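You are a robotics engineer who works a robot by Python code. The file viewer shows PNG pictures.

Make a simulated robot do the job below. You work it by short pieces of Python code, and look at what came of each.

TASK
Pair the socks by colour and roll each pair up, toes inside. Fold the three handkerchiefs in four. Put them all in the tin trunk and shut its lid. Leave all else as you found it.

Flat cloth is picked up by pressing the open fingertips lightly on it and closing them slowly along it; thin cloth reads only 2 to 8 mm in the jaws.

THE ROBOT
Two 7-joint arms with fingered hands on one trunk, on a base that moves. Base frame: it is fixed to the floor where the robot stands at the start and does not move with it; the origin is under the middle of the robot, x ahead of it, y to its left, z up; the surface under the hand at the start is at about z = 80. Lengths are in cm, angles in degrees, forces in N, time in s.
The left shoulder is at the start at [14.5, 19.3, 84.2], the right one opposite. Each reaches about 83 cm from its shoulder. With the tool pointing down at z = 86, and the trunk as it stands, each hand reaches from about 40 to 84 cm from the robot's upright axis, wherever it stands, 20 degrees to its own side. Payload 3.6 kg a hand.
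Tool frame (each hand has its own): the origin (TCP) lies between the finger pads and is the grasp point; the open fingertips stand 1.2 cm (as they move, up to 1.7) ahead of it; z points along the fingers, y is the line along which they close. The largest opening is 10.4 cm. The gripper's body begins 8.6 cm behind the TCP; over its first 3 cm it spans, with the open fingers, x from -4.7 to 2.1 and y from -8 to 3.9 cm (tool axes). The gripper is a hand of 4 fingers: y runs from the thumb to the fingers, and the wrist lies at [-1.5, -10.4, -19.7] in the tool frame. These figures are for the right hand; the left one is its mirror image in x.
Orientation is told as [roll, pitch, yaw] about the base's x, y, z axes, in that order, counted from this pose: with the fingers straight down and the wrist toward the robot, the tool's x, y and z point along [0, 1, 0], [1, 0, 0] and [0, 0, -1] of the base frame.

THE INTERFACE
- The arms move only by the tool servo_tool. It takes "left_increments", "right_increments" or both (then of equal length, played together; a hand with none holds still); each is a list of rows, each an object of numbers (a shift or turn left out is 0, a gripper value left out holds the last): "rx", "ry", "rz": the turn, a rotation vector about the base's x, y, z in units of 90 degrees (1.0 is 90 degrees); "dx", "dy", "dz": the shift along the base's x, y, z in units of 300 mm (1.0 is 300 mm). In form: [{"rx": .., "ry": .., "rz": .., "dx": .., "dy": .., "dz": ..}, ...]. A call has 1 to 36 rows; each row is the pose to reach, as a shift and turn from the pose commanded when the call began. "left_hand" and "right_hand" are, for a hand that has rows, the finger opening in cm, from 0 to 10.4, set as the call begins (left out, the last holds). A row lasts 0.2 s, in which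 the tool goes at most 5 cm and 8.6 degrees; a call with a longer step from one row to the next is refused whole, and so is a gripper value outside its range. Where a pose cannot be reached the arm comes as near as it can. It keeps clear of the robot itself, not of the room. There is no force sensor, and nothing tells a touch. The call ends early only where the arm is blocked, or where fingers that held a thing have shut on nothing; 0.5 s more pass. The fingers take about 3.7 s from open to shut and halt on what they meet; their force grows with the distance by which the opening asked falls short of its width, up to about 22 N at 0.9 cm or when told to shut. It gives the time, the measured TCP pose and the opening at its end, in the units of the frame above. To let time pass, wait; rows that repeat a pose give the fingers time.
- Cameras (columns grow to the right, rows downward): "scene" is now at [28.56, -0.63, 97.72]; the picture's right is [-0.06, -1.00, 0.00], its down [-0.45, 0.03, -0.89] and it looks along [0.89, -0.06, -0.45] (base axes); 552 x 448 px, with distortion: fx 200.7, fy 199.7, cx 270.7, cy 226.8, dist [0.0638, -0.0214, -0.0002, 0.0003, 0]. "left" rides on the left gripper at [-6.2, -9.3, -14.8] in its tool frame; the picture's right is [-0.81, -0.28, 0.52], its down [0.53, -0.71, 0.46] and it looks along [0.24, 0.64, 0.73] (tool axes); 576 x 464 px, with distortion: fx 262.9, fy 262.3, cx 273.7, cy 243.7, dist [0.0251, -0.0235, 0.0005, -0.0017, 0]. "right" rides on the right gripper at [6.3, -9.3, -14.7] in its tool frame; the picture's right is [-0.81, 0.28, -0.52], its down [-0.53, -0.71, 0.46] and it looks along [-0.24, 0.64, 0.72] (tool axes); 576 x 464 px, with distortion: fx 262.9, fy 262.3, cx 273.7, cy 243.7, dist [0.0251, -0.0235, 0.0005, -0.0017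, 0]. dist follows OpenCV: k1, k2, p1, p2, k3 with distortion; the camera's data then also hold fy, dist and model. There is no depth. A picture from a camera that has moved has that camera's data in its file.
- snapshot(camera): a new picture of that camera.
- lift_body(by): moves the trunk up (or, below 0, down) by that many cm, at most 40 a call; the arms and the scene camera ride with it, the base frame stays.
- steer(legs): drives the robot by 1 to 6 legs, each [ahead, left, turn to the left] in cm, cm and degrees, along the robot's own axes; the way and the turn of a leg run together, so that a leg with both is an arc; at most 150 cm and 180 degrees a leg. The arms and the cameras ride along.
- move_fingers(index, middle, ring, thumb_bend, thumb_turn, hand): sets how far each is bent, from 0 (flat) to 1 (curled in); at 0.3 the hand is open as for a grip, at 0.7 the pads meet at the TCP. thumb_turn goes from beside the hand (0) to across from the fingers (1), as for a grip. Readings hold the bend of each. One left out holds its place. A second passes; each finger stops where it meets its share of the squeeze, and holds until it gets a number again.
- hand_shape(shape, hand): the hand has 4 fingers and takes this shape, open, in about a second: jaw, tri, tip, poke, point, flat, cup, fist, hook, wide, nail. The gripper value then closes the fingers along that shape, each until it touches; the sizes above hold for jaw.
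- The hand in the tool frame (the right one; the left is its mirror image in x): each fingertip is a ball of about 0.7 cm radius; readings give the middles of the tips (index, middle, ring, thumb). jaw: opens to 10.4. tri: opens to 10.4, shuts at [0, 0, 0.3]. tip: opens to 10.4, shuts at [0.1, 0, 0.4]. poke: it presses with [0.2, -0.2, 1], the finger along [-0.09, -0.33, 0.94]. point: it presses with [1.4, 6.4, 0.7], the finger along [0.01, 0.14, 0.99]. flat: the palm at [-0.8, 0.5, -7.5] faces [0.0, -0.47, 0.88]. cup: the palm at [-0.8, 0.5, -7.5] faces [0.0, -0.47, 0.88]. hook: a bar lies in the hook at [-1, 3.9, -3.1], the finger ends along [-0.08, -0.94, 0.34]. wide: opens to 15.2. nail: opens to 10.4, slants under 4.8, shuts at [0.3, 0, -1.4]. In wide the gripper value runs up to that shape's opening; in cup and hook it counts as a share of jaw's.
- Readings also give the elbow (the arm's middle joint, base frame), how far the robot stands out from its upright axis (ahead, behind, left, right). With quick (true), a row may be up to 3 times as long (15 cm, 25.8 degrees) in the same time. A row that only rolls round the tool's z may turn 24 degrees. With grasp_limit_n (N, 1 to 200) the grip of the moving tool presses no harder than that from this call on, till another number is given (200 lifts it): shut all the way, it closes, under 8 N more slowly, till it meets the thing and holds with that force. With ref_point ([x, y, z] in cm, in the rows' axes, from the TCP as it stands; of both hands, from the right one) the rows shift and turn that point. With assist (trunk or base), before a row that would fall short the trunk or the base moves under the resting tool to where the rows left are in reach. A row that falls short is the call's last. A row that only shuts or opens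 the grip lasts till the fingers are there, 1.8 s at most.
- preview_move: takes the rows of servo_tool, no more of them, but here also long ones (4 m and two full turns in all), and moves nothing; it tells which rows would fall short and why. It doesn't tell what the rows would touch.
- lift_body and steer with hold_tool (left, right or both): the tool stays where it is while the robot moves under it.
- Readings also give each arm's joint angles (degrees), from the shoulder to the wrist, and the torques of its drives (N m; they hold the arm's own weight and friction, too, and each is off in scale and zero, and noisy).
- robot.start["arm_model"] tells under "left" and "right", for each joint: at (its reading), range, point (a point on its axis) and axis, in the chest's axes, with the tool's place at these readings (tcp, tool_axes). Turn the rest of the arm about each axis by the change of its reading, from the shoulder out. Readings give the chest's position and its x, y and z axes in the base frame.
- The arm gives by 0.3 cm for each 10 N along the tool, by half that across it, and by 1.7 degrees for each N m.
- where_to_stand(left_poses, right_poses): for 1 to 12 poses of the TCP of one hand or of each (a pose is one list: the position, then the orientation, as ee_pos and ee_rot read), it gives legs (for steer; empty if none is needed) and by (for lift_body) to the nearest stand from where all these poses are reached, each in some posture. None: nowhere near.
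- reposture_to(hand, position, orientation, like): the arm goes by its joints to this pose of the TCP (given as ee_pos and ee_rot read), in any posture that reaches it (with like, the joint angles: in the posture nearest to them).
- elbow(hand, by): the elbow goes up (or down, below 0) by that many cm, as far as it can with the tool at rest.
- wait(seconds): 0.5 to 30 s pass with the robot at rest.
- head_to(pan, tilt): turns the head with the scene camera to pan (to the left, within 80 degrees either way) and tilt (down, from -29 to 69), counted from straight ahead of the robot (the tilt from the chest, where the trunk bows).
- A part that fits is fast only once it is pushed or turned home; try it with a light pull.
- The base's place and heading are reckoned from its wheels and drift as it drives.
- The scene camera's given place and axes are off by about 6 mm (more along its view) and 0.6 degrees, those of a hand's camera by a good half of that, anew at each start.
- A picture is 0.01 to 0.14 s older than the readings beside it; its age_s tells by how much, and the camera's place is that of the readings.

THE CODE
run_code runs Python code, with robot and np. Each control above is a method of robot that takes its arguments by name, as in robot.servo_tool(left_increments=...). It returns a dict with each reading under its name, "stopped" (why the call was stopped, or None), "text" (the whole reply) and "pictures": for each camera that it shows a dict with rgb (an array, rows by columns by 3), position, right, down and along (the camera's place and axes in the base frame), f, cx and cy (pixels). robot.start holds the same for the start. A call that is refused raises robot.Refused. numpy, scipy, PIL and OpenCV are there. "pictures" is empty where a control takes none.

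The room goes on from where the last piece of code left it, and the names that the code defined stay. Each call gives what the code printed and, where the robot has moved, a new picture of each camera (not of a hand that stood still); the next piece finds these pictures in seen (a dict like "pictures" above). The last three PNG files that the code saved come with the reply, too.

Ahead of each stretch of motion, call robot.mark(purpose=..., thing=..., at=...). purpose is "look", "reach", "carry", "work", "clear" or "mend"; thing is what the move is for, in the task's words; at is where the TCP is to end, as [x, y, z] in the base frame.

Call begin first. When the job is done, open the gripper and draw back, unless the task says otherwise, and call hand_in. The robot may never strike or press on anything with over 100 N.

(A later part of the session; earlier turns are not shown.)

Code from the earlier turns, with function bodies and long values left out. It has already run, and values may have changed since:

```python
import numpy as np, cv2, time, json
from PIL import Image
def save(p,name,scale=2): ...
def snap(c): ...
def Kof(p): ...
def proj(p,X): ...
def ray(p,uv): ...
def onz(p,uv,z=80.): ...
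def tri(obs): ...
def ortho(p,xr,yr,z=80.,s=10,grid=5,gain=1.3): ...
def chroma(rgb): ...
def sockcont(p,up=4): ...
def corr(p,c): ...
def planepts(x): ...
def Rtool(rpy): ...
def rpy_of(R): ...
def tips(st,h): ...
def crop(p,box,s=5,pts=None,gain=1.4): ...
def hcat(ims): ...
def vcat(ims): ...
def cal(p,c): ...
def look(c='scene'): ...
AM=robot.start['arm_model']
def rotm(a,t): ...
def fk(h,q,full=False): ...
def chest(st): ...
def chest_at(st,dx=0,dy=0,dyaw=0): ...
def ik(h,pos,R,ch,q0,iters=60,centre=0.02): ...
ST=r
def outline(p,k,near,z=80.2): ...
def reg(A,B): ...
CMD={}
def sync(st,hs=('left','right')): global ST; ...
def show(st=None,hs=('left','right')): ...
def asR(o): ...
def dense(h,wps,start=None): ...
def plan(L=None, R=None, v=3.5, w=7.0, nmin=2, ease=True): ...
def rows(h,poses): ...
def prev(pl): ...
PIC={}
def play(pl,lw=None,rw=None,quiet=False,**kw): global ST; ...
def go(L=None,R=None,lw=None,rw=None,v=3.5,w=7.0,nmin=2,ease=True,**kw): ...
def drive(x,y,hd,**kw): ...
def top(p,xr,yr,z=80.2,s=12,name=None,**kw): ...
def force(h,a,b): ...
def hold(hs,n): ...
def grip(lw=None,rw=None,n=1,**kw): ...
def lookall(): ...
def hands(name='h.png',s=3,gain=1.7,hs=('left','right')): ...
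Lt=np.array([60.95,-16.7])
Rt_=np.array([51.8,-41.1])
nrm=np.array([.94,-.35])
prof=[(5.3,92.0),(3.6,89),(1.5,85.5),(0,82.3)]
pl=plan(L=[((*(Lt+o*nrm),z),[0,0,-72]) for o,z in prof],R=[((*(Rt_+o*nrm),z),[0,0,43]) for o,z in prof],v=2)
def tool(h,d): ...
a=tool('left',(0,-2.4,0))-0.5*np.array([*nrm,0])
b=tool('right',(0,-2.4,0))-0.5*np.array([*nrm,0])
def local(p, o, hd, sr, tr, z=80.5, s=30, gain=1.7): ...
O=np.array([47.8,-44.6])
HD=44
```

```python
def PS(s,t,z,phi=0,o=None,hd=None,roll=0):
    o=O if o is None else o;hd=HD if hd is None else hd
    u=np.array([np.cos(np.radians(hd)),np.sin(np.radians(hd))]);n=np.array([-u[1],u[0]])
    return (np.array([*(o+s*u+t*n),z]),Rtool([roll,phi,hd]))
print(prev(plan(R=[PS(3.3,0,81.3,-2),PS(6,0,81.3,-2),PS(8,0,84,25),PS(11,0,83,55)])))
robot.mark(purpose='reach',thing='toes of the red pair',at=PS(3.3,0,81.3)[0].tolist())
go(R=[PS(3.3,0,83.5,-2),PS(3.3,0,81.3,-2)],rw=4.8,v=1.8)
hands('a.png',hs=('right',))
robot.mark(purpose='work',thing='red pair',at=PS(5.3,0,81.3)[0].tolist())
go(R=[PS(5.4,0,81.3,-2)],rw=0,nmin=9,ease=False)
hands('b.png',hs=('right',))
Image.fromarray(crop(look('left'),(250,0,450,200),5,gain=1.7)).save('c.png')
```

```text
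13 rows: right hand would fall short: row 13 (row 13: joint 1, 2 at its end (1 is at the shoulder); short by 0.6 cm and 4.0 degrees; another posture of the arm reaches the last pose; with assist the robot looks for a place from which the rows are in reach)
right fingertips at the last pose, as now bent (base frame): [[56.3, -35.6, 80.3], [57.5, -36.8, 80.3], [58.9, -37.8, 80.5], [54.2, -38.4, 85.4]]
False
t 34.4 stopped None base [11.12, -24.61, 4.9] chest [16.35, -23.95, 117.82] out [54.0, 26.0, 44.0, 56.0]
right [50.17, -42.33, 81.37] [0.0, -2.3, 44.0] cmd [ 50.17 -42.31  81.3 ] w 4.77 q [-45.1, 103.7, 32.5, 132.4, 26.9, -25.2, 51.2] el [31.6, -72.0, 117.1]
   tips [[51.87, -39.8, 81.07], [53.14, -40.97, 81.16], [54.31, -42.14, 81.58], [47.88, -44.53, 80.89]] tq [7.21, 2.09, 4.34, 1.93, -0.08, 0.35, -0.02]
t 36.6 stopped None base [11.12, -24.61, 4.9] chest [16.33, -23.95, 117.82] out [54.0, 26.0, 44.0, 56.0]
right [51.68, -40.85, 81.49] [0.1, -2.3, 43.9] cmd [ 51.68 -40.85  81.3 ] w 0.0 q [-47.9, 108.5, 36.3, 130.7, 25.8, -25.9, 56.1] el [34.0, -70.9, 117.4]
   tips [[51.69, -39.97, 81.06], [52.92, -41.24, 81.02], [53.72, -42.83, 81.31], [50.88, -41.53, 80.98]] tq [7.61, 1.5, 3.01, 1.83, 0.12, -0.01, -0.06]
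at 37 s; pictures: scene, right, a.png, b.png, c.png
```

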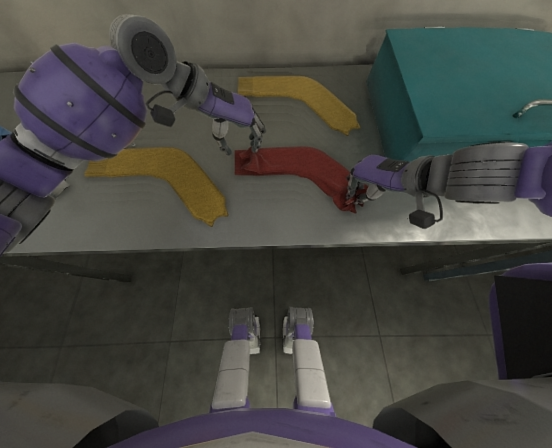

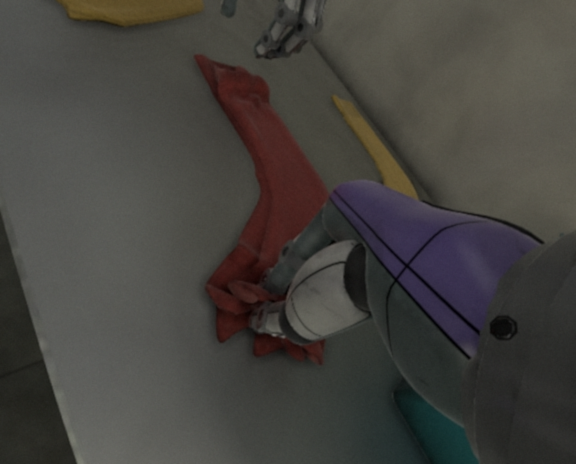

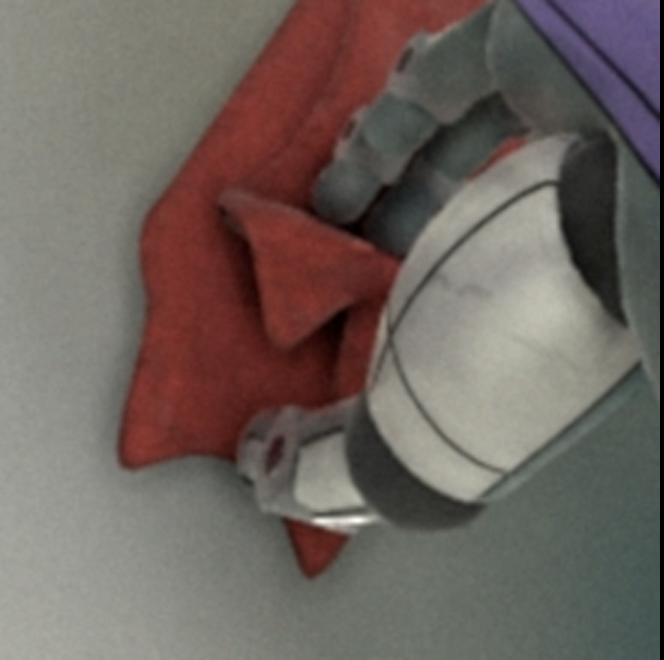

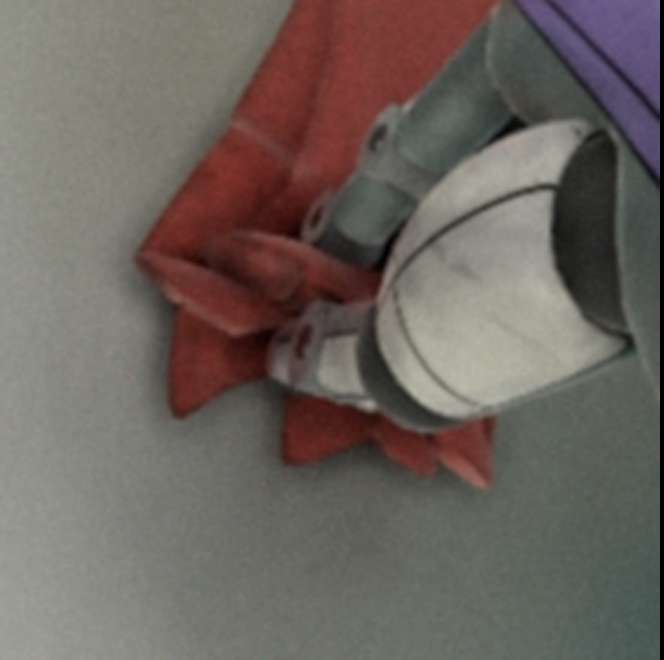

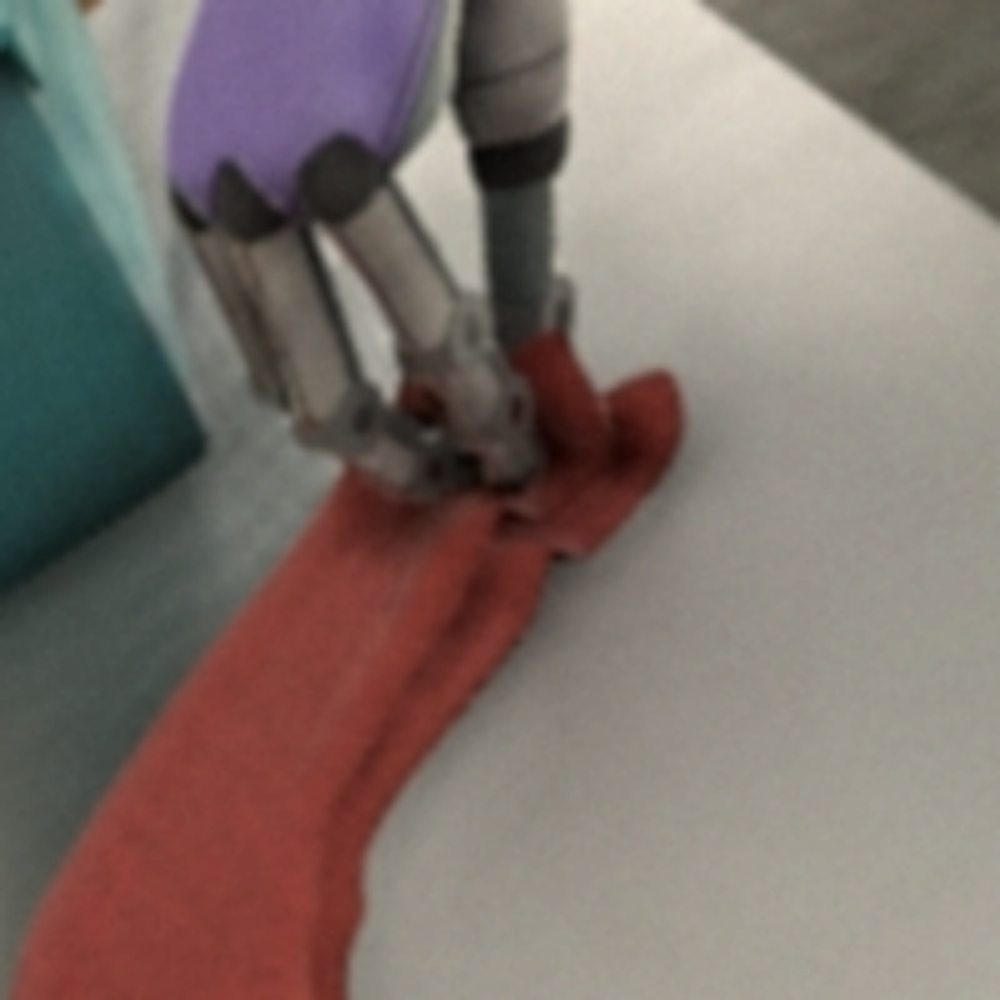

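```python
def sols(h,pose,ch=None,n=40,seed=0):
    ch=ch or chest(ST);rg=np.array(AM[h]['range']);rs=np.random.RandomState(seed);out=[]
    for i in range(n):
        q,e,er,el=ik(h,pose[0],pose[1],ch,rg[:,0]+(rg[:,1]-rg[:,0])*(.1+.8*rs.rand(7)),iters=50,centre=0.004)
        if e<.1 and er<.5 and not any(np.abs(q-o[0]).max()<18 for o in out): out.append((q,el))
    return sorted(out,key=lambda o:o[1][2])
for ps in[PS(5.4,0,81.3,-2),PS(11,0,83,55),PS(11,0,83,-35)]:
    print(rpy_of(ps[1]).round(0))
    for q,el in sols('right',ps): print('  ',q.round(0),el.round(0))
```

```text
[-0. -2. 44.]
   [ 21.  14.  12. 130.  41. -92. -31.] [ 19. -51.  87.]
   [ 18.  36.   0. 130.  49. -75. -14.] [ 20. -61.  92.]
   [  42.   73.  -43.  130. -132.   43. -162.] [ 27. -72. 107.]
   [  58.   76.  -61.  130. -135.   39. -156.] [ 28. -72. 109.]
   [  88.   78.  -94.  130. -139.   34. -147.] [ 30. -72. 112.]
[-0. 55. 44.]
[  0. -35.  44.]
   [ 18.  -7.  27. 123.  63. -77. -63.] [ 17. -41.  86.]
   [  12.   10.   16.  123. -111.   59.  126.] [ 14. -50.  87.]
   [  9.  21.   9. 123.  71. -47. -49.] [ 14. -55.  89.]
   [  9.  49.  -9. 123.  71. -19. -31.] [ 18. -66.  96.]
   [ 15.  61. -22. 123.  45.  -7.   1.] [ 21. -70. 101.]
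   [  16.   63.  -24.  123. -149.    6. -164.] [ 22. -70. 101.]
   [ 20.  66. -30. 123.  -9.  -5.  58.] [ 23. -71. 103.]
   [ 55.  76. -72. 123. 111.  17. -54.] [ 28. -72. 108.]
at 37 s; pictures: none, as the robot has not moved
```

```python
def unit(a): a=np.array(a,float);return a/np.linalg.norm(a)
def pk1(w,u,v):
    up=u-w*(w@u);vp=v-w*(w@v);return np.arctan2(w@np.cross(up,vp),up@vp)
def dec3(w1,w2,w3,R):
    # R = rot(w1,a) rot(w2,b) rot(w3,c)
    u=w3;v=R@w3;d=w1@w2
    al=(d*(w2@u)-w1@v)/(d*d-1);be=(d*(w1@v)-w2@u)/(d*d-1);cr=np.cross(w1,w2)
    g2=(1-al*al-be*be-2*al*be*d)/(cr@cr)
    out=[]
    if g2<0: g2=0
    for sg in(1,-1):
        z=al*w1+be*w2+sg*np.sqrt(g2)*cr
        b=pk1(w2,u,z);a=pk1(w1,z,v);M=(rotm(w1,a)@rotm(w2,b)).T@R
        x=unit(np.cross(w3,w2));out.append(np.degrees([a,b,pk1(w3,x,M@x)]))
    return out
GEO={}
for h in AM:
    m=AM[h];ax=[unit(a) for a in m['axis']];pt=np.array(m['point']);T=np.array(m['tool_axes']).T
    U,_,V=np.linalg.svd(T);T=U@V
    GEO[h]=dict(ax=ax,S=pt[1],E=pt[3],W=pt[5],T=T,wt=T.T@(pt[5]-np.array(m['tcp'])),at=np.array(m['at']),rg=np.array(m['range']))
    qs=np.linspace(2,144,143);GEO[h]['q4']=qs
    GEO[h]['d']=np.array([np.linalg.norm(pt[3]+rotm(ax[3],np.radians(q-m['at'][3]))@(pt[5]-pt[3])-pt[1]) for q in qs])
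def wrapq(q,rg):
    mid=rg.mean(1);return (q-mid+180)%360-180+mid
def allik(h,pose,ch=None,step=6):
    c,Rc=ch or chest(ST);g=GEO[h];Rt=Rc.T@pose[1];W=Rc.T@(pose[0]-c)+Rt@g['wt'];d=np.linalg.norm(W-g['S'])
    k=np.argmax(g['d'])
    if d>g['d'][k] or d<g['d'][-1]: return []
    q4=np.interp(-d,-g['d'][k:],g['q4'][k:]);R4=rotm(g['ax'][3],np.radians(q4-g['at'][3]))
    w0=unit(g['E']+R4@(g['W']-g['E'])-g['S']);w1=unit(W-g['S'])
    cr=np.cross(w0,w1);Rr=rotm(cr,np.arctan2(np.linalg.norm(cr),w0@w1)) if np.linalg.norm(cr)>1e-9 else np.eye(3)
    out=[]
    for ps in range(0,360,step):
        Rs=rotm(w1,np.radians(ps))@Rr;el=c+Rc@(g['S']+Rs@(g['E']-g['S']))
        A=[wrapq(a+g['at'][:3],g['rg'][:3]) for a in dec3(*g['ax'][:3],Rs)]
        A=[a for a in A if (a>g['rg'][:3,0]).all() and (a<g['rg'][:3,1]).all()]
        if not A: continue
        for b in dec3(*g['ax'][4:],(Rs@R4).T@Rt@g['T'].T):
            b=wrapq(b+g['at'][4:],g['rg'][4:])
            for a in A:
                q=np.array([*a,q4,*b]);mg=np.minimum(q-g['rg'][:,0],g['rg'][:,1]-q);mg[3]=99
                if mg.min()>0: out.append((q,el,mg.min()))
    return out
def best(h,pose,ch=None,zmin=89):
    s=[o for o in allik(h,pose,ch,10) if o[1][2]>zmin and o[0][5]<10]
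    return max(s,key=lambda o:o[2]) if s else None
def chest_xy(x,y,hd):
    b=ST['robot x, y, heading'];return chest_at(ST,x-b[0],y-b[1],hd-b[2])
for base in[(11,-24.6,5),(16,-20,-20),(18,-12,-35),(20,-30,5),(20,-20,-10)]:
    ch=chest_xy(*base);print(base)
    for nm,o,hd in[('foot',O+12*np.array([.72,.69]),44),('heel',np.array([62,-30]),70),('leg',np.array([61,-18]),97)]:
        print('  ',nm,[(phi,None if (b:=best('right',PS(0,0,83,phi,o,hd),ch)) is None else (int(b[2]),int(b[1][2]))) for phi in(-50,-30,0,30,45,60,75)])
```

```text
(11, -24.6, 5)
   foot [(-50, (49, 90)), (-30, (83, 100)), (0, (65, 106)), (30, (45, 112)), (45, (37, 114)), (60, (27, 114)), (75, (18, 112))]
   heel [(-50, (48, 89)), (-30, (63, 95)), (0, (64, 105)), (30, (45, 112)), (45, (36, 113)), (60, (25, 112)), (75, (11, 108))]
   leg [(-50, (39, 93)), (-30, (50, 97)), (0, (49, 107)), (30, (33, 108)), (45, (22, 108)), (60, (10, 107)), (75, None)]
(16, -20, -20)
   foot [(-50, (53, 89)), (-30, (73, 98)), (0, (60, 106)), (30, (42, 113)), (45, (32, 112)), (60, (22, 111)), (75, (8, 108))]
   heel [(-50, (42, 91)), (-30, (51, 95)), (0, (47, 106)), (30, (29, 107)), (45, (17, 107)), (60, (4, 106)), (75, None)]
   leg [(-50, (25, 96)), (-30, (31, 100)), (0, (26, 105)), (30, (10, 108)), (45, None), (60, None), (75, None)]
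(18, -12, -35)
   foot [(-50, (47, 89)), (-30, (60, 95)), (0, (57, 105)), (30, (37, 109)), (45, (26, 109)), (60, (13, 109)), (75, None)]
   heel [(-50, (35, 94)), (-30, (42, 98)), (0, (37, 106)), (30, (21, 108)), (45, (10, 106)), (60, None), (75, None)]
   leg [(-50, None), (-30, (20, 102)), (0, (18, 106)), (30, (5, 107)), (45, None), (60, None), (75, None)]
(20, -30, 5)
   foot [(-50, (62, 96)), (-30, (81, 100)), (0, (56, 106)), (30, (39, 113)), (45, (34, 112)), (60, (27, 112)), (75, (23, 113))]
   heel [(-50, (52, 89)), (-30, (79, 101)), (0, (63, 105)), (30, (42, 113)), (45, (33, 115)), (60, (24, 112)), (75, (13, 111))]
   leg [(-50, (44, 89)), (-30, (54, 96)), (0, (47, 107)), (30, (28, 106)), (45, (17, 106)), (60, (5, 106)), (75, None)]
(20, -20, -10)
   foot [(-50, (48, 89)), (-30, (83, 101)), (0, (62, 104)), (30, (43, 112)), (45, (33, 115)), (60, (27, 115)), (75, (20, 113))]
   heel [(-50, (44, 90)), (-30, (64, 94)), (0, (63, 105)), (30, (42, 113)), (45, (33, 113)), (60, (22, 113)), (75, (11, 111))]
   leg [(-50, (40, 92)), (-30, (49, 96)), (0, (44, 104)), (30, (26, 106)), (45, (16, 105)), (60, (6, 105)), (75, None)]
at 37 s; pictures: none, as the robot has not moved
```

```python
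for q,el,mg in allik('right',CMD['right'],step=8):
    if q[5]<0: print(q.round(0),el.round(0),int(mg))
r=robot.elbow(hand='right',by=-11);ST=r;show(r,['right'])
pl=plan(R=[PS(6.3,0,83.2,12),PS(8.5,0,84,35),PS(10.8,0,83,55)],v=1.5)
prev(pl)
```

```text
[ 87.  78. -93. 130.  41. -34.  33.] [ 30. -72. 112.] 53
[ 57.  76. -60. 130.  46. -39.  24.] [ 28. -72. 109.] 70
[ 38.  71. -38. 130.  48. -45.  16.] [ 26. -72. 106.] 70
[ 28.  65. -25. 130.  50. -50.   9.] [ 25. -71. 103.] 64
[ 23.  59. -16. 130.  51. -56.   3.] [ 23. -69. 100.] 58
[ 20.  52. -10. 130.  51. -62.  -2.] [ 22. -67.  97.] 53
[ 19.  45.  -5. 130.  50. -68.  -8.] [ 21. -65.  94.] 47
[ 18.  38.  -1. 130.  49. -73. -13.] [ 20. -62.  92.] 41
[ 18.  31.   3. 130.  47. -79. -18.] [ 20. -59.  90.] 36
[ 19.  24.   7. 130.  45. -84. -23.] [ 19. -56.  88.] 30
[ 20.  17.  10. 130.  43. -90. -28.] [ 19. -53.  87.] 25
[ 22.  10.  14. 130.  40. -95. -34.] [ 20. -49.  86.] 20
[ 23.   4.  17. 130.  36. -99. -40.] [ 20. -46.  86.] 15
[  26.   -3.   21.  130.   32. -103.  -46.] [ 21. -42.  86.] 11
[  29.   -9.   25.  130.   28. -107.  -53.] [ 22. -39.  86.] 7
[  32.  -16.   30.  130.   22. -110.  -60.] [ 24. -36.  87.] 4
[  36.  -22.   35.  130.   17. -113.  -68.] [ 25. -33.  88.] 1
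[ 132.  -23.  144.  130.  -47.  -81. -159.] [ 48. -30. 122.] 0
[-30. 143.   0. 130. -37. -31. 142.] [ 44. -60. 128.] 3
[-30. 136.   4. 130. -29. -27. 129.] [ 42. -63. 126.] 10
[-31. 129.   9. 130. -17. -24. 113.] [ 40. -65. 125.] 17
[-34. 122.  15. 130.  -3. -23.  94.] [ 39. -67. 123.] 24
[-38. 116.  23. 130.  12. -23.  75.] [ 36. -69. 120.] 27
[ 133.   70. -145.  130.   25.  -26.   58.] [ 34. -71. 118.] 1
[-47. 110.  35. 130.  25. -26.  58.] [ 34. -71. 118.] 19
[ 116.   75. -125.  130.   34.  -29.   44.] [ 32. -72. 115.] 21
[-64. 105.  55. 130.  34. -29.  44.] [ 32. -72. 115.] 2
t 38.1 stopped None base [11.12, -24.61, 4.9] chest [16.32, -23.96, 117.87] out [54.0, 26.0, 44.0, 56.0]
right [51.67, -40.86, 81.47] [0.1, -2.3, 44.0] cmd [ 51.68 -40.85  81.3 ] w 0.0 q [-64.6, 104.1, 55.7, 130.6, 34.5, -29.4, 43.4] el [32.1, -71.7, 114.8]
   tips [[51.63, -40.17, 81.04], [52.62, -41.35, 81.07], [53.65, -42.88, 81.41], [50.91, -41.5, 81.01]] tq [6.83, -1.54, 4.26, 1.74, -0.01, 0.15, -0.05]
11 rows: right hand would fall short: row 11 (row 11: joint 1, 2 at its end (1 is at the shoulder); short by 0.6 cm and 3.0 degrees; another posture of the arm reaches the last pose; with assist the robot looks for a place from which the rows are in reach)
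right fingertips at the last pose, as now bent (base frame): [[55.1, -36.9, 82.4], [56.2, -37.9, 82.4], [57.5, -39.2, 83.0], [54.9, -37.8, 83.6]]
at 38 s; pictures: scene
```

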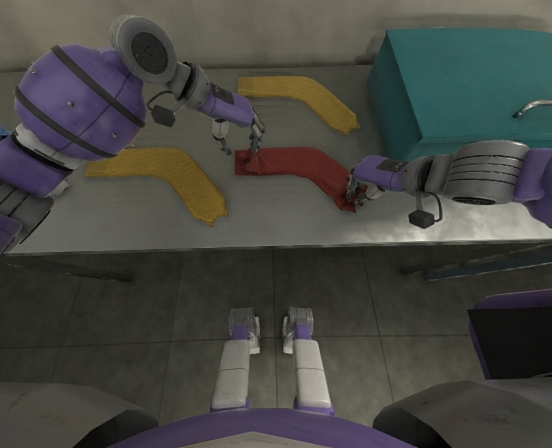

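```python
pl=plan(R=[PS(6.3,0,83.2,12),PS(8.6,0,84,32),PS(11.2,0,82.6,48)],v=1.5)
if prev(pl): play(pl)
def views(name='a.png',sr=(0,22)):
    lookall()
    a=crop(PIC['right'],(140,180,380,420),3,gain=1.7)
    b=local(PIC['scene'],O,HD,sr,(-8,8),z=81.5,s=30)
    Image.fromarray(hcat([a,b])).save(name)
views()
Image.fromarray(crop(PIC['left'],(250,0,450,200),5,gain=1.7)).save('c.png')
```

```text
10 rows: every row is in reach
right fingertips at the last pose, as now bent (base frame): [[55.4, -36.6, 82.0], [56.5, -37.6, 82.0], [57.8, -38.9, 82.6], [55.1, -37.5, 83.1]]
t 40.7 stopped None base [11.12, -24.61, 4.9] chest [16.36, -23.96, 117.75] out [56.0, 26.0, 44.0, 42.0]
right [55.79, -36.89, 82.65] [0.2, 47.8, 44.3] cmd [ 55.86 -36.82  82.6 ] w 0.0 q [-64.1, 146.4, 68.8, 92.6, 91.0, -77.8, 19.6] el [48.4, -55.6, 114.7]
   tips [[55.39, -36.55, 82.03], [56.37, -37.65, 82.14], [57.74, -38.94, 82.59], [55.03, -37.53, 83.12]] tq [16.84, -0.02, 5.72, -0.24, 0.17, -0.16, -0.09]
at 41 s; pictures: scene, right, a.png, c.png
```

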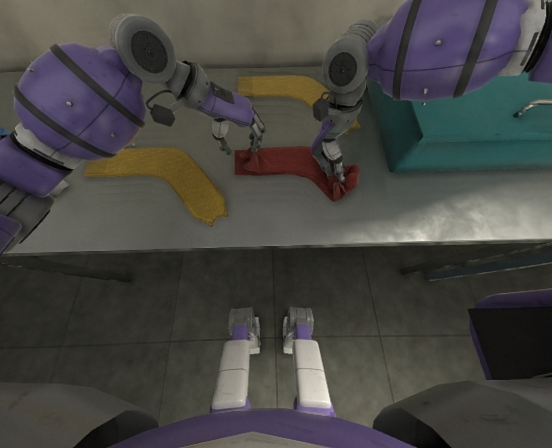

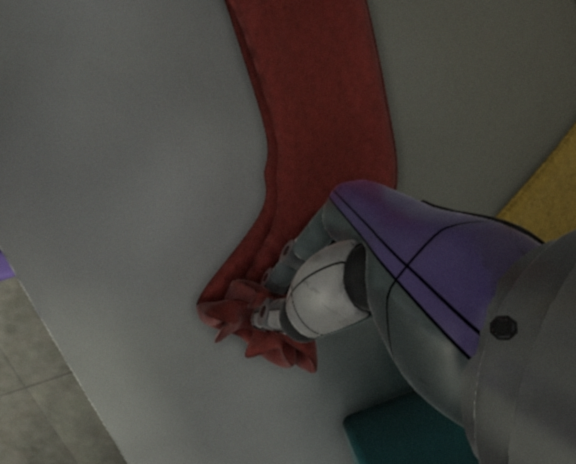

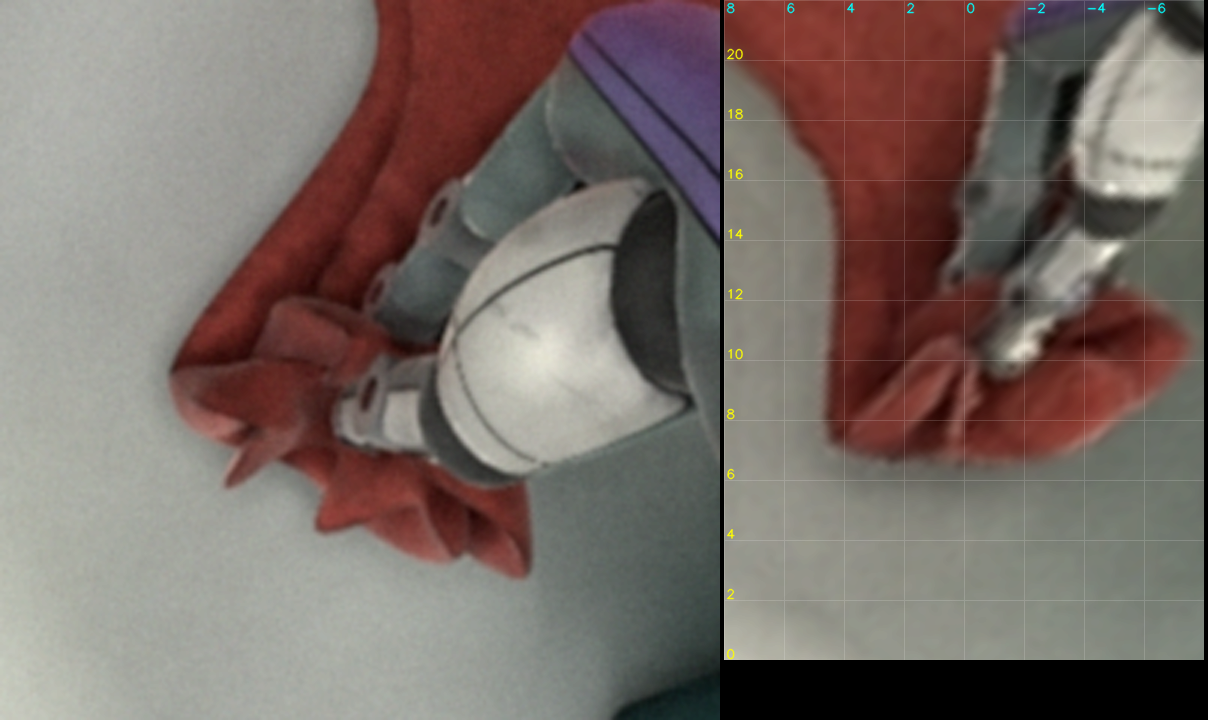

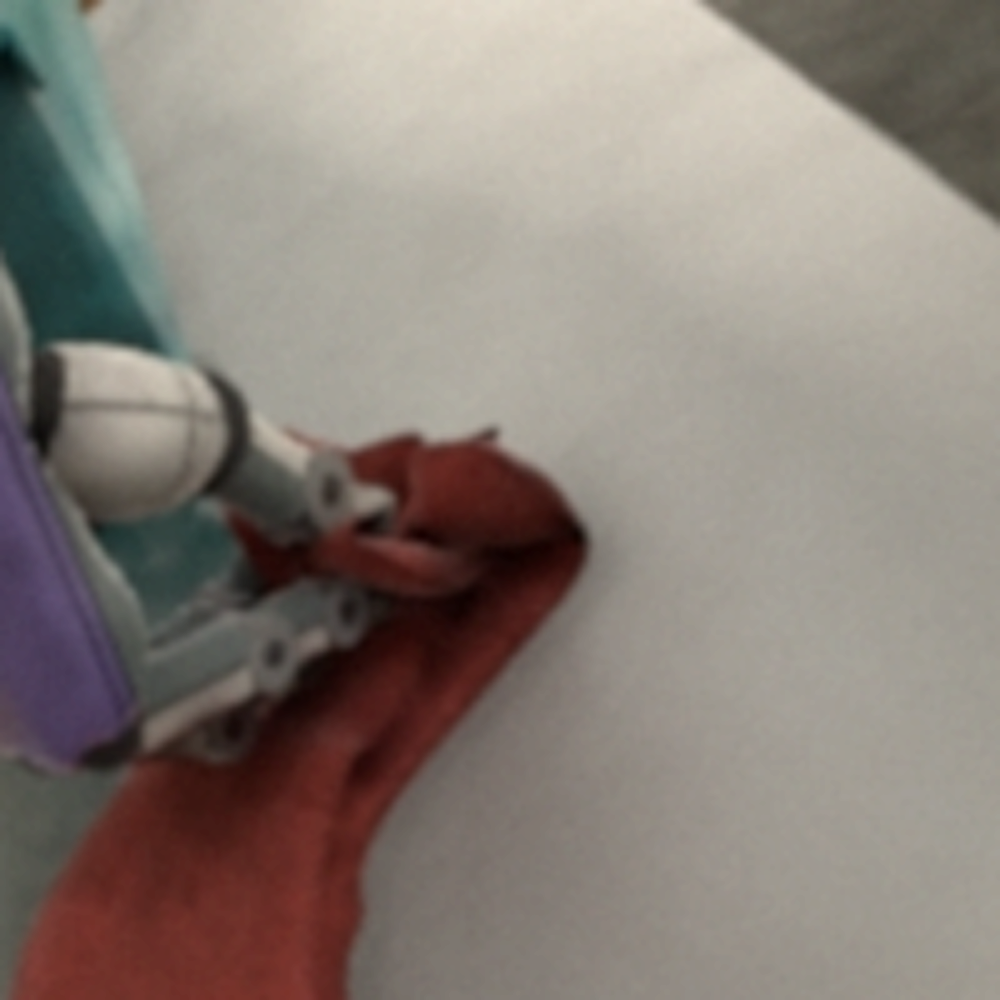

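```python
robot.mark(purpose='clear',thing='red pair',at=PS(12,0,98)[0].tolist())
go(R=[PS(11.0,0,83.3,48)],rw=2.2,nmin=5,ease=False,quiet=True)
go(R=[PS(15,0,83.7,46),PS(16.5,0,88,35),PS(12,0,98,10)],v=3)
views()
Image.fromarray(crop(PIC['left'],(250,0,450,200),5,gain=1.7)).save('c.png')
```

```text
!! None ['right'] ['right hand out of reach, approached as far as the arm can: row 2 (row 2: joint 1, 2 at its end (1 is at the shoulder); short by 1.9 cm and 1.0 degrees)', "right joints allow a turn about the tool's z of: [0.0, -10.0]"]
t 43.1 stopped None base [11.12, -24.61, 4.9] chest [16.35, -23.96, 117.84] out [56.0, 26.0, 44.0, 41.0]
right [56.5, -36.3, 83.42] [-0.2, 47.4, 43.9] cmd [ 56.5  -36.3   83.42] w 2.23 q [-66.4, 146.7, 73.6, 91.2, 89.1, -81.1, 19.2] el [48.4, -55.4, 113.9]
   tips [[56.75, -35.24, 81.89], [57.95, -36.51, 81.86], [59.35, -37.39, 82.03], [55.37, -37.37, 84.58]] tq [17.2, -1.19, 5.96, 0.38, 0.13, -0.08, -0.03]
Traceback (most recent call last):
  File "code26", line 4, in <module>
    go(R=[PS(15,0,83.7,46),PS(16.5,0,88,35),PS(12,0,98,10)],v=3)
    ~~^^^^^^^^^^^^^^^^^^^^^^^^^^^^^^^^^^^^^^^^^^^^^^^^^^^^^^^^^^
  File "code11", line 68, in go
    def go(L=None,R=None,lw=None,rw=None,v=3.5,w=7.0,nmin=2,ease=True,**kw): return play(plan(L,R,v,w,nmin,ease),lw,rw,**kw)
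                                                                                    ~~~~^^^^^^^^^^^^^^^^^^^^^^^^^^^^^^^^^^^^
  File "code11", line 65, in play
    sync(r,list(pl));show(r,list(pl));raise RuntimeError('stopped')
                                      ^^^^^^^^^^^^^^^^^^^^^^^^^^^^^
RuntimeError: stopped
at 43 s; pictures: scene, right
```

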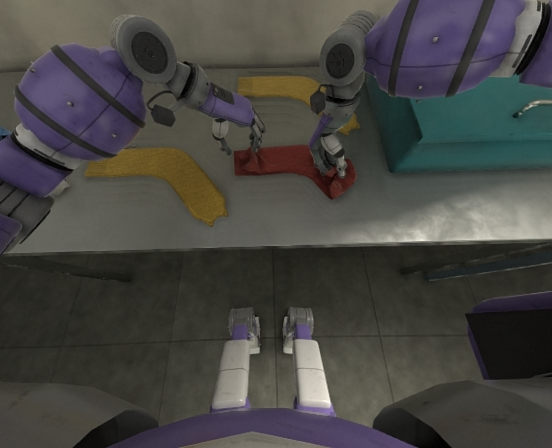

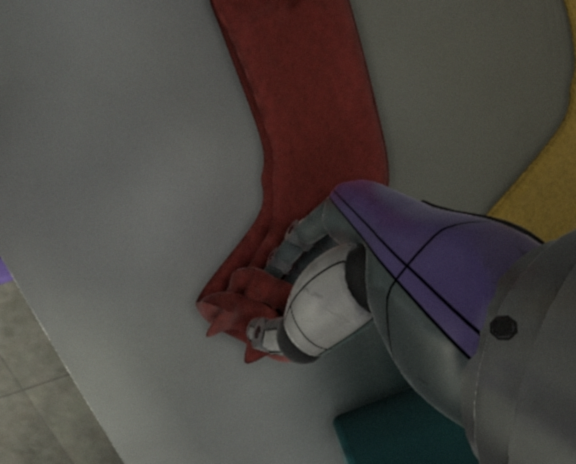

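```python
pl=plan(R=[PS(15,0,83.5,33),PS(16.5,0,86.5,22),PS(12,0,98,0)],v=3)
if prev(pl):
    play(pl)
    views()
    Image.fromarray(crop(PIC['left'],(250,0,450,200),5,gain=1.7)).save('c.png')
```

```text
10 rows: every row is in reach
right fingertips at the last pose, as now bent (base frame): [[57.3, -34.5, 97.6], [58.5, -35.7, 97.6], [59.8, -36.9, 98.0], [55.1, -37.5, 97.7]]
t 45.7 stopped None base [11.12, -24.61, 4.9] chest [16.36, -23.95, 117.85] out [55.0, 26.0, 44.0, 54.0]
right [56.46, -36.16, 97.93] [0.2, -0.1, 43.9] cmd [ 56.43 -36.26  98.  ] w 2.23 q [-40.3, 112.3, 67.0, 131.0, 76.7, -49.0, 30.0] el [35.8, -69.6, 121.1]
   tips [[57.3, -34.53, 97.58], [58.53, -35.77, 97.53], [59.74, -36.83, 97.93], [55.08, -37.48, 97.57]] tq [10.71, 2.58, 6.47, -0.59, -0.06, 0.52, -0.05]
at 46 s; pictures: scene, right, a.png, c.png
```

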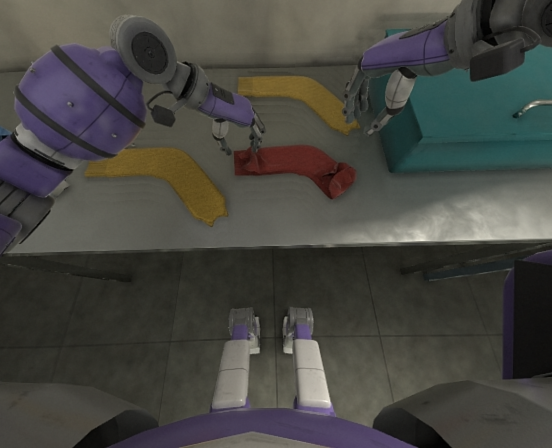

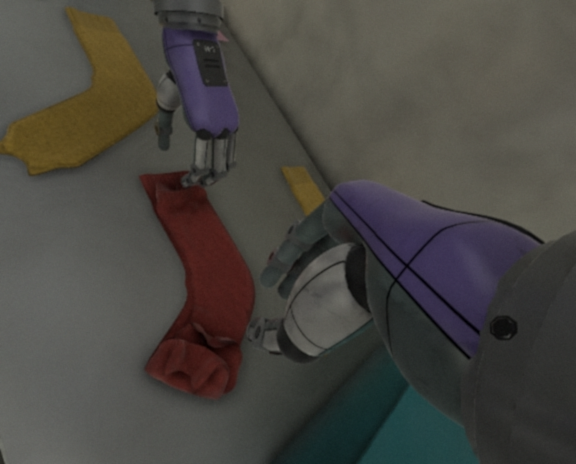

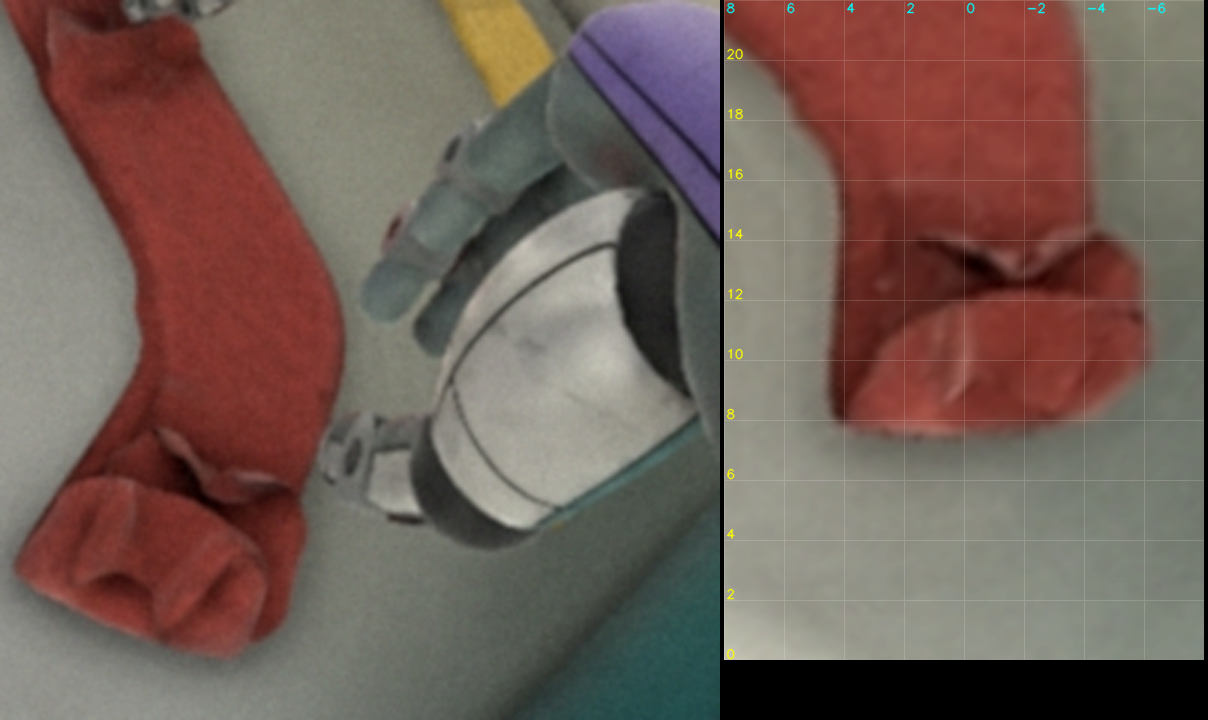

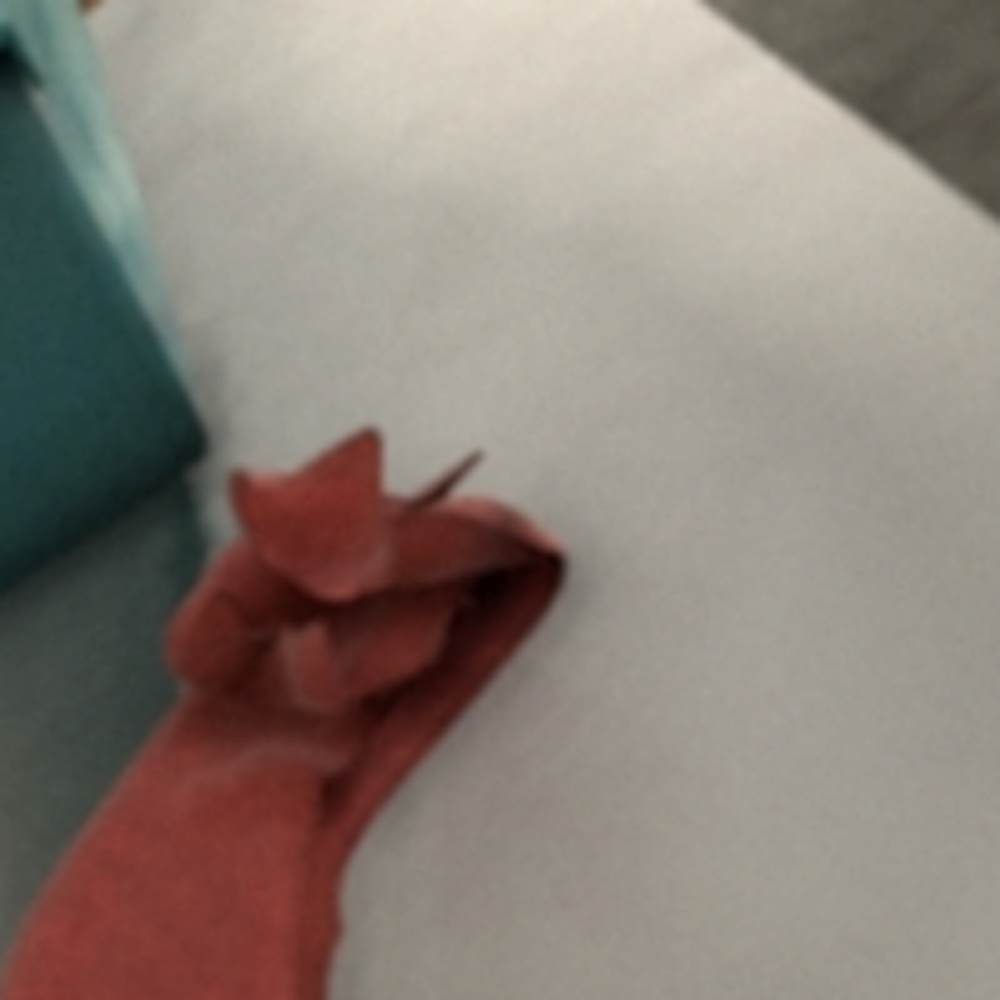

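```python
def st_(X,o=None,hd=None):
    o=O if o is None else o;hd=HD if hd is None else hd
    u=np.array([np.cos(np.radians(hd)),np.sin(np.radians(hd))]);n=np.array([-u[1],u[0]]);d=X[:2]-o
    return np.round([d@u,d@n,X[2]],1)
for a,b in[((346.6,90.4),(166.7,373.3)),((325,86),(194.3,385)),((363,111),(146,370))]:
    X,e=tri([(PIC['left'],a),(PIC['right'],b)]);print(st_(X),e)
tg=PS(3,0,97,-18)
b=best('right',tg);print(b)
robot.mark(purpose='reach',thing='red pair',at=PS(-2,0,85)[0].tolist())
r=robot.reposture_to(hand='right',position=tg[0].tolist(),orientation=rpy_of(tg[1]).tolist(),like=b[0].tolist());sync(r,['right']);CMD['right']=tg
r=robot.hand_shape(shape='flat',hand='right');ST=r;show(r,['right']);print(r['right_fingertips'],r['right_bend'])
```

```text
[ 8.   2.  83.5] [0.3 0.3]
[ 8.  -0.9 84.1] [0.2 0.2]
[ 8.   3.5 80.9] [0.18 0.18]
None
Traceback (most recent call last):
  File "code28", line 11, in <module>
    r=robot.reposture_to(hand='right',position=tg[0].tolist(),orientation=rpy_of(tg[1]).tolist(),like=b[0].tolist());sync(r,['right']);CMD['right']=tg
                                                                                                      ~^^^
TypeError: 'NoneType' object is not subscriptable
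at 46 s; pictures: none, as the robot has not moved
```

```python
print(GEO['right']['d'][[0,20,60,100,130,-1]])
for s_ in(-4,0,5): print(best('right',PS(s_,0,84,-18)))
tg=PS(10,0,94,-12)
b=best('right',tg);print(b)
robot.mark(purpose='reach',thing='red pair',at=PS(-2,0,85)[0].tolist())
r=robot.reposture_to(hand='right',position=tg[0].tolist(),orientation=rpy_of(tg[1]).tolist(),like=b[0].tolist());sync(r,['right']);CMD['right']=tg
r=robot.hand_shape(shape='flat',hand='right');ST=r;show(r,['right']);print(r['right_fingertips'],r['right_bend'])
```

```text
[60.09854514 60.01747979 54.45141649 42.33413179 29.81237989 24.19436308]
(array([-15.45776099,  33.05965216,  31.12733192, 135.59152502,
        78.85933675, -54.90407015, -42.45261096]), array([  5.76456775, -62.54505639,  96.82942832]), np.float64(50.54223900676297))
(array([ -6.78512178,  34.76816525,  22.66722793, 135.28171079,
        70.2080986 , -55.49033949, -33.95484251]), array([  9.34799833, -62.67025168,  94.86752958]), np.float64(57.768165252444646))
(array([  1.61666715,  71.11047841,  -5.07562743, 133.20304363,
        47.55776373, -24.89749575,   8.76558381]), array([ 20.29695542, -72.48863831, 106.3571155 ]), np.float64(67.61666715157864))
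(array([ 64.65131662,  77.87444395, -46.22882268, 137.6376438 ,
        59.10205614, -44.76490087,  23.77522946]), array([ 29.08095371, -72.35940019, 111.1984769 ]), np.float64(69.12555605488538))
t 50.4 stopped None base [11.12, -24.61, 4.9] chest [16.33, -23.96, 117.92] out [55.0, 26.0, 44.0, 56.0]
right [54.99, -37.68, 93.99] [-0.1, -11.8, 44.1] cmd [ 54.99 -37.65  94.  ] w 9.6 q [62.5, 77.2, -43.9, 137.6, 59.3, -45.6, 23.1] el [29.1, -72.3, 110.9]
   tips [[60.44, -30.81, 97.93], [62.61, -31.74, 97.46], [63.31, -34.04, 97.53], [54.87, -31.44, 99.58]] tq [7.68, 6.67, 5.99, 1.73, -0.12, 0.88, 0.04]
[[1.14, 9.32, -2.08], [-1.04, 10.11, -1.43], [-3.18, 9.05, -1.72], [4.55, 5.31, -4.61]] [0.04, 0.04, 0.06, 0.72, 0.23]
at 50 s; pictures: scene, right
```

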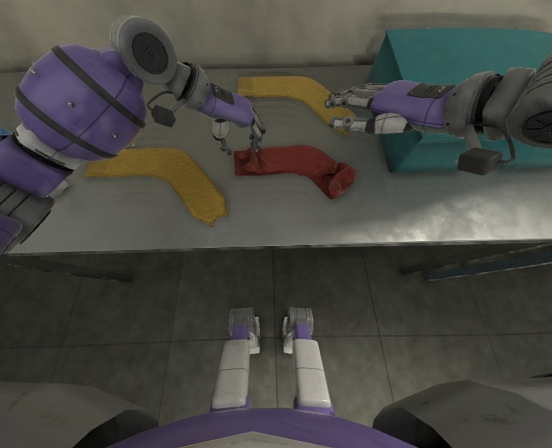

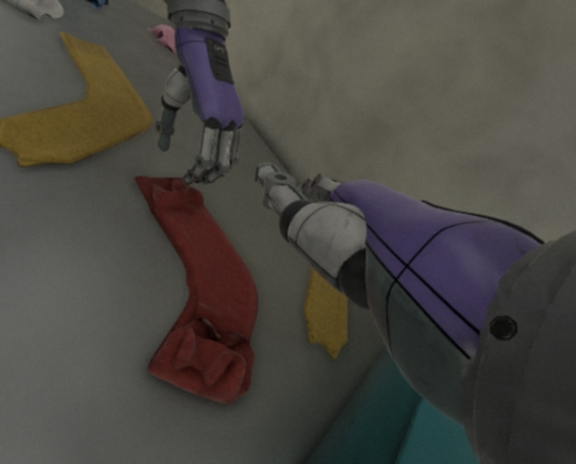

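```python
FP=np.array([-1.0,9.7,-1.7])
def PF(s,t,z,phi=-18,ref=None,**kw):
    p_,R_=PS(s,t,z,phi,**kw);return (p_-R_@(FP if ref is None else np.array(ref)),R_)
pl=plan(R=[PF(6,-1,88),PF(5.5,-1,83.9)],v=3.5)
if prev(pl):
    play(pl);print(ST['right_fingertips'])
    robot.mark(purpose='work',thing='red pair',at=PF(14,-1,83.2)[0].tolist())
    go(R=[PF(10,-1,83.7),PF(14,-1,83.2)],v=1.2)
    views()
    Image.fromarray(crop(PIC['left'],(250,0,450,200),5,gain=1.7)).save('c.png')
```

```text
9 rows: every row is in reach
right fingertips at the last pose, as now bent (base frame): [[50.6, -40.3, 84.2], [52.8, -41.2, 83.7], [53.6, -43.5, 83.7], [45.0, -41.1, 85.3]]
t 52.7 stopped None base [11.13, -24.61, 4.9] chest [16.38, -23.95, 117.83] out [55.0, 26.0, 44.0, 57.0]
right [45.53, -46.87, 79.24] [-0.1, -18.0, 43.9] cmd [ 45.5  -46.82  79.29] w 9.6 q [118.2, 97.2, -144.5, 128.8, -72.5, -7.7, 126.1] el [20.2, -74.2, 114.5]
   tips [[50.69, -40.16, 84.53], [53.07, -41.13, 84.26], [53.93, -43.35, 84.48], [45.61, -41.17, 85.41]] tq [2.31, -0.38, 4.08, 3.18, 0.08, -0.5, -0.01]
[[1.25, 9.6, -2.45], [-1.1, 10.5, -1.86], [-3.29, 9.7, -2.35], [4.04, 5.72, -4.64]]
t 55.0 stopped None base [11.12, -24.61, 4.9] chest [16.38, -23.95, 117.8] out [55.0, 26.0, 44.0, 56.0]
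right [51.63, -40.97, 78.58] [-0.1, -17.9, 44.0] cmd [ 51.61 -40.92  78.59] w 9.6 q [100.6, 78.6, -123.6, 125.4, -36.5, -17.9, 101.1] el [30.0, -72.3, 112.7]
   tips [[56.79, -34.24, 83.86], [59.17, -35.22, 83.58], [60.03, -37.42, 83.8], [51.71, -35.27, 84.75]] tq [6.47, 2.08, 4.77, 2.86, -0.26, -0.23, 0.06]
at 55 s; pictures: scene, right, a.png, c.png
```

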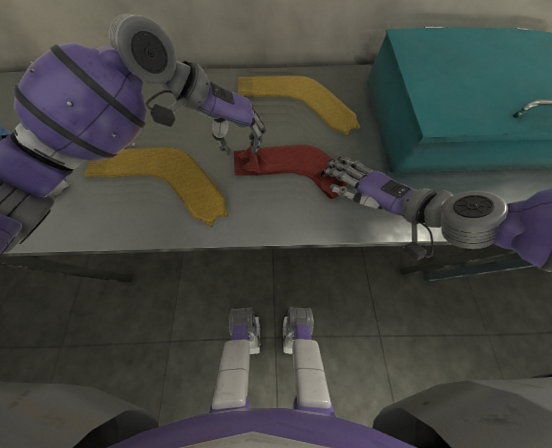

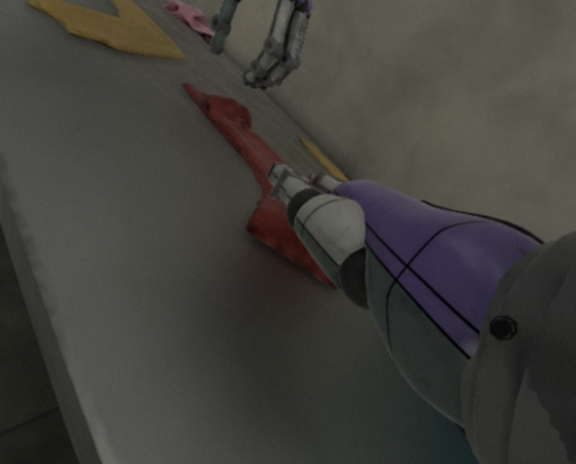

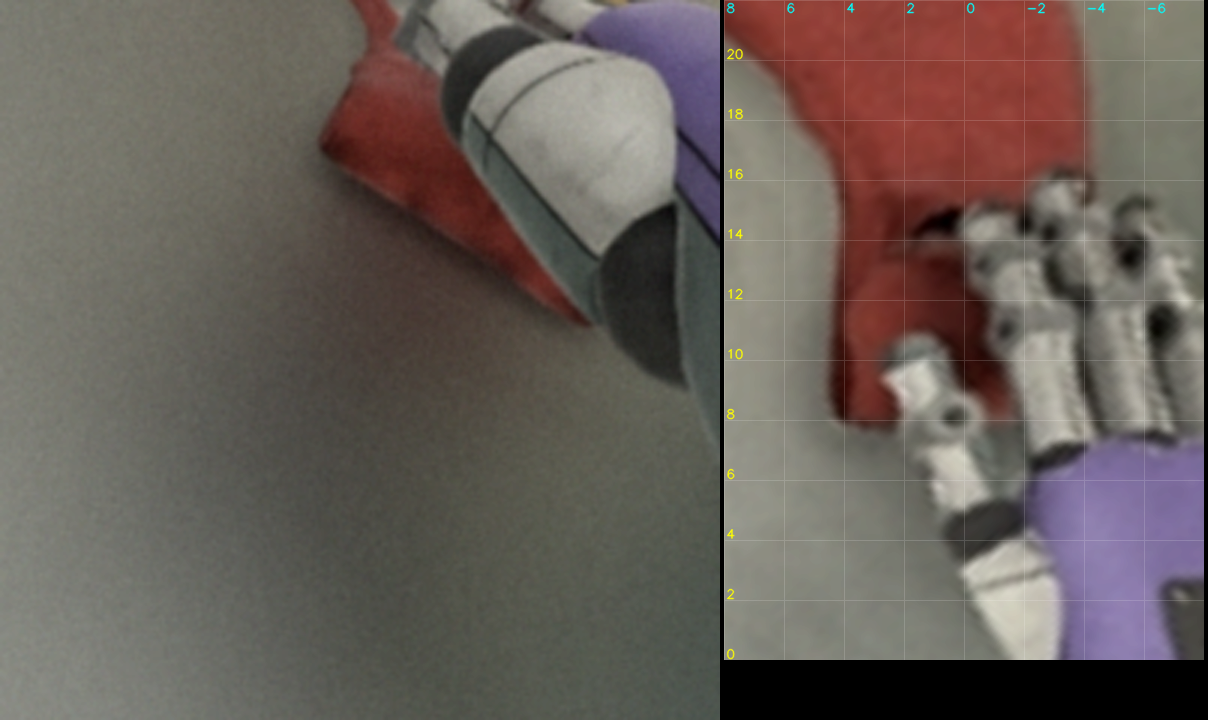

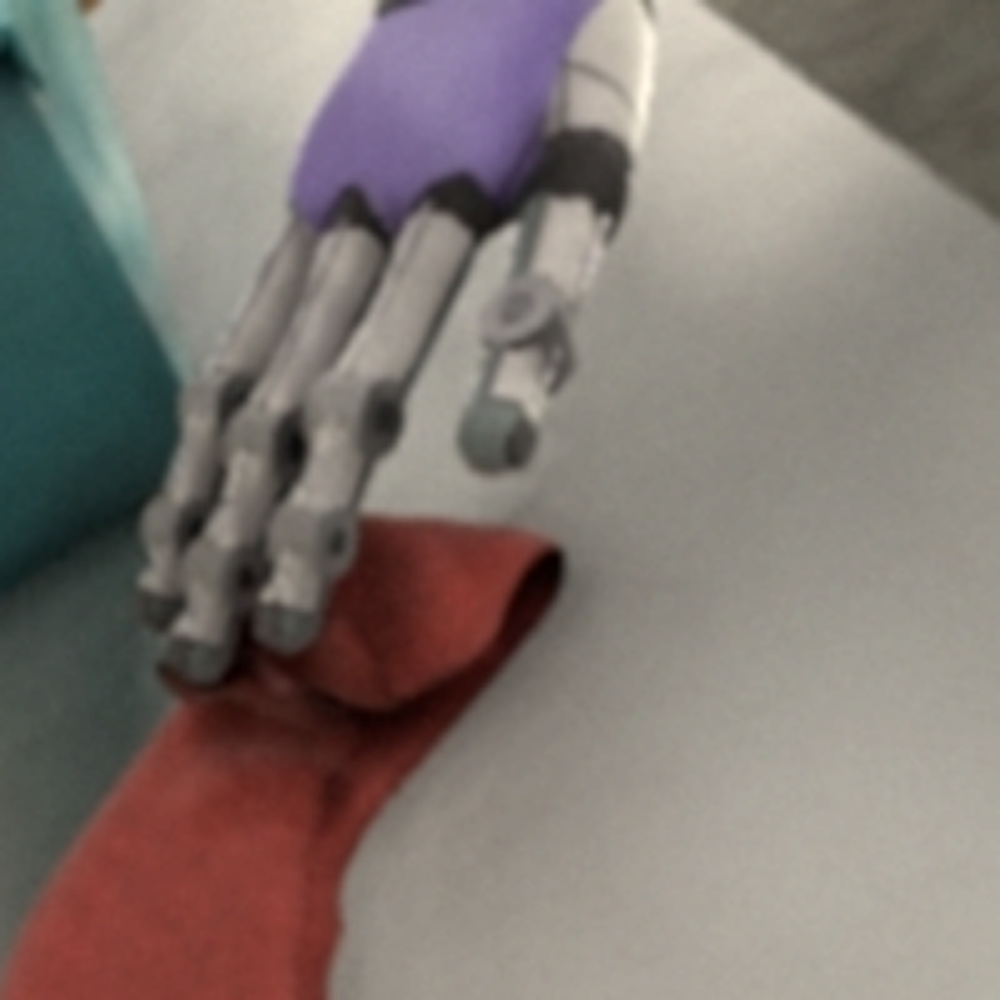

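```python
robot.mark(purpose='reach',thing='red pair',at=PS(11,-0.5,81.8)[0].tolist())
go(R=[PF(14.5,-1,86.5,-14),PS(11,-0.3,87,0)],v=3,quiet=True)
ST=robot.hand_shape(shape='jaw',hand='right');show(ST,['right'])
views()
Image.fromarray(crop(PIC['left'],(250,0,450,200),5,gain=1.7)).save('c.png')
```

```text
t 57.6 stopped None base [11.12, -24.61, 4.9] chest [16.33, -23.96, 117.92] out [54.0, 26.0, 44.0, 54.0]
right [55.86, -37.23, 87.02] [-0.2, 0.0, 44.1] cmd [ 55.92 -37.17  87.  ] w 10.0 q [127.9, 66.1, -123.7, 128.4, 52.5, -36.6, 40.2] el [37.0, -69.2, 118.0]
   tips [[59.83, -32.55, 86.87], [61.23, -33.69, 86.63], [62.42, -34.76, 87.19], [51.4, -40.0, 86.65]] tq [10.53, -1.57, 5.97, 1.18, -0.11, 0.53, 0.0]
at 58 s; pictures: scene, right, a.png, c.png
```

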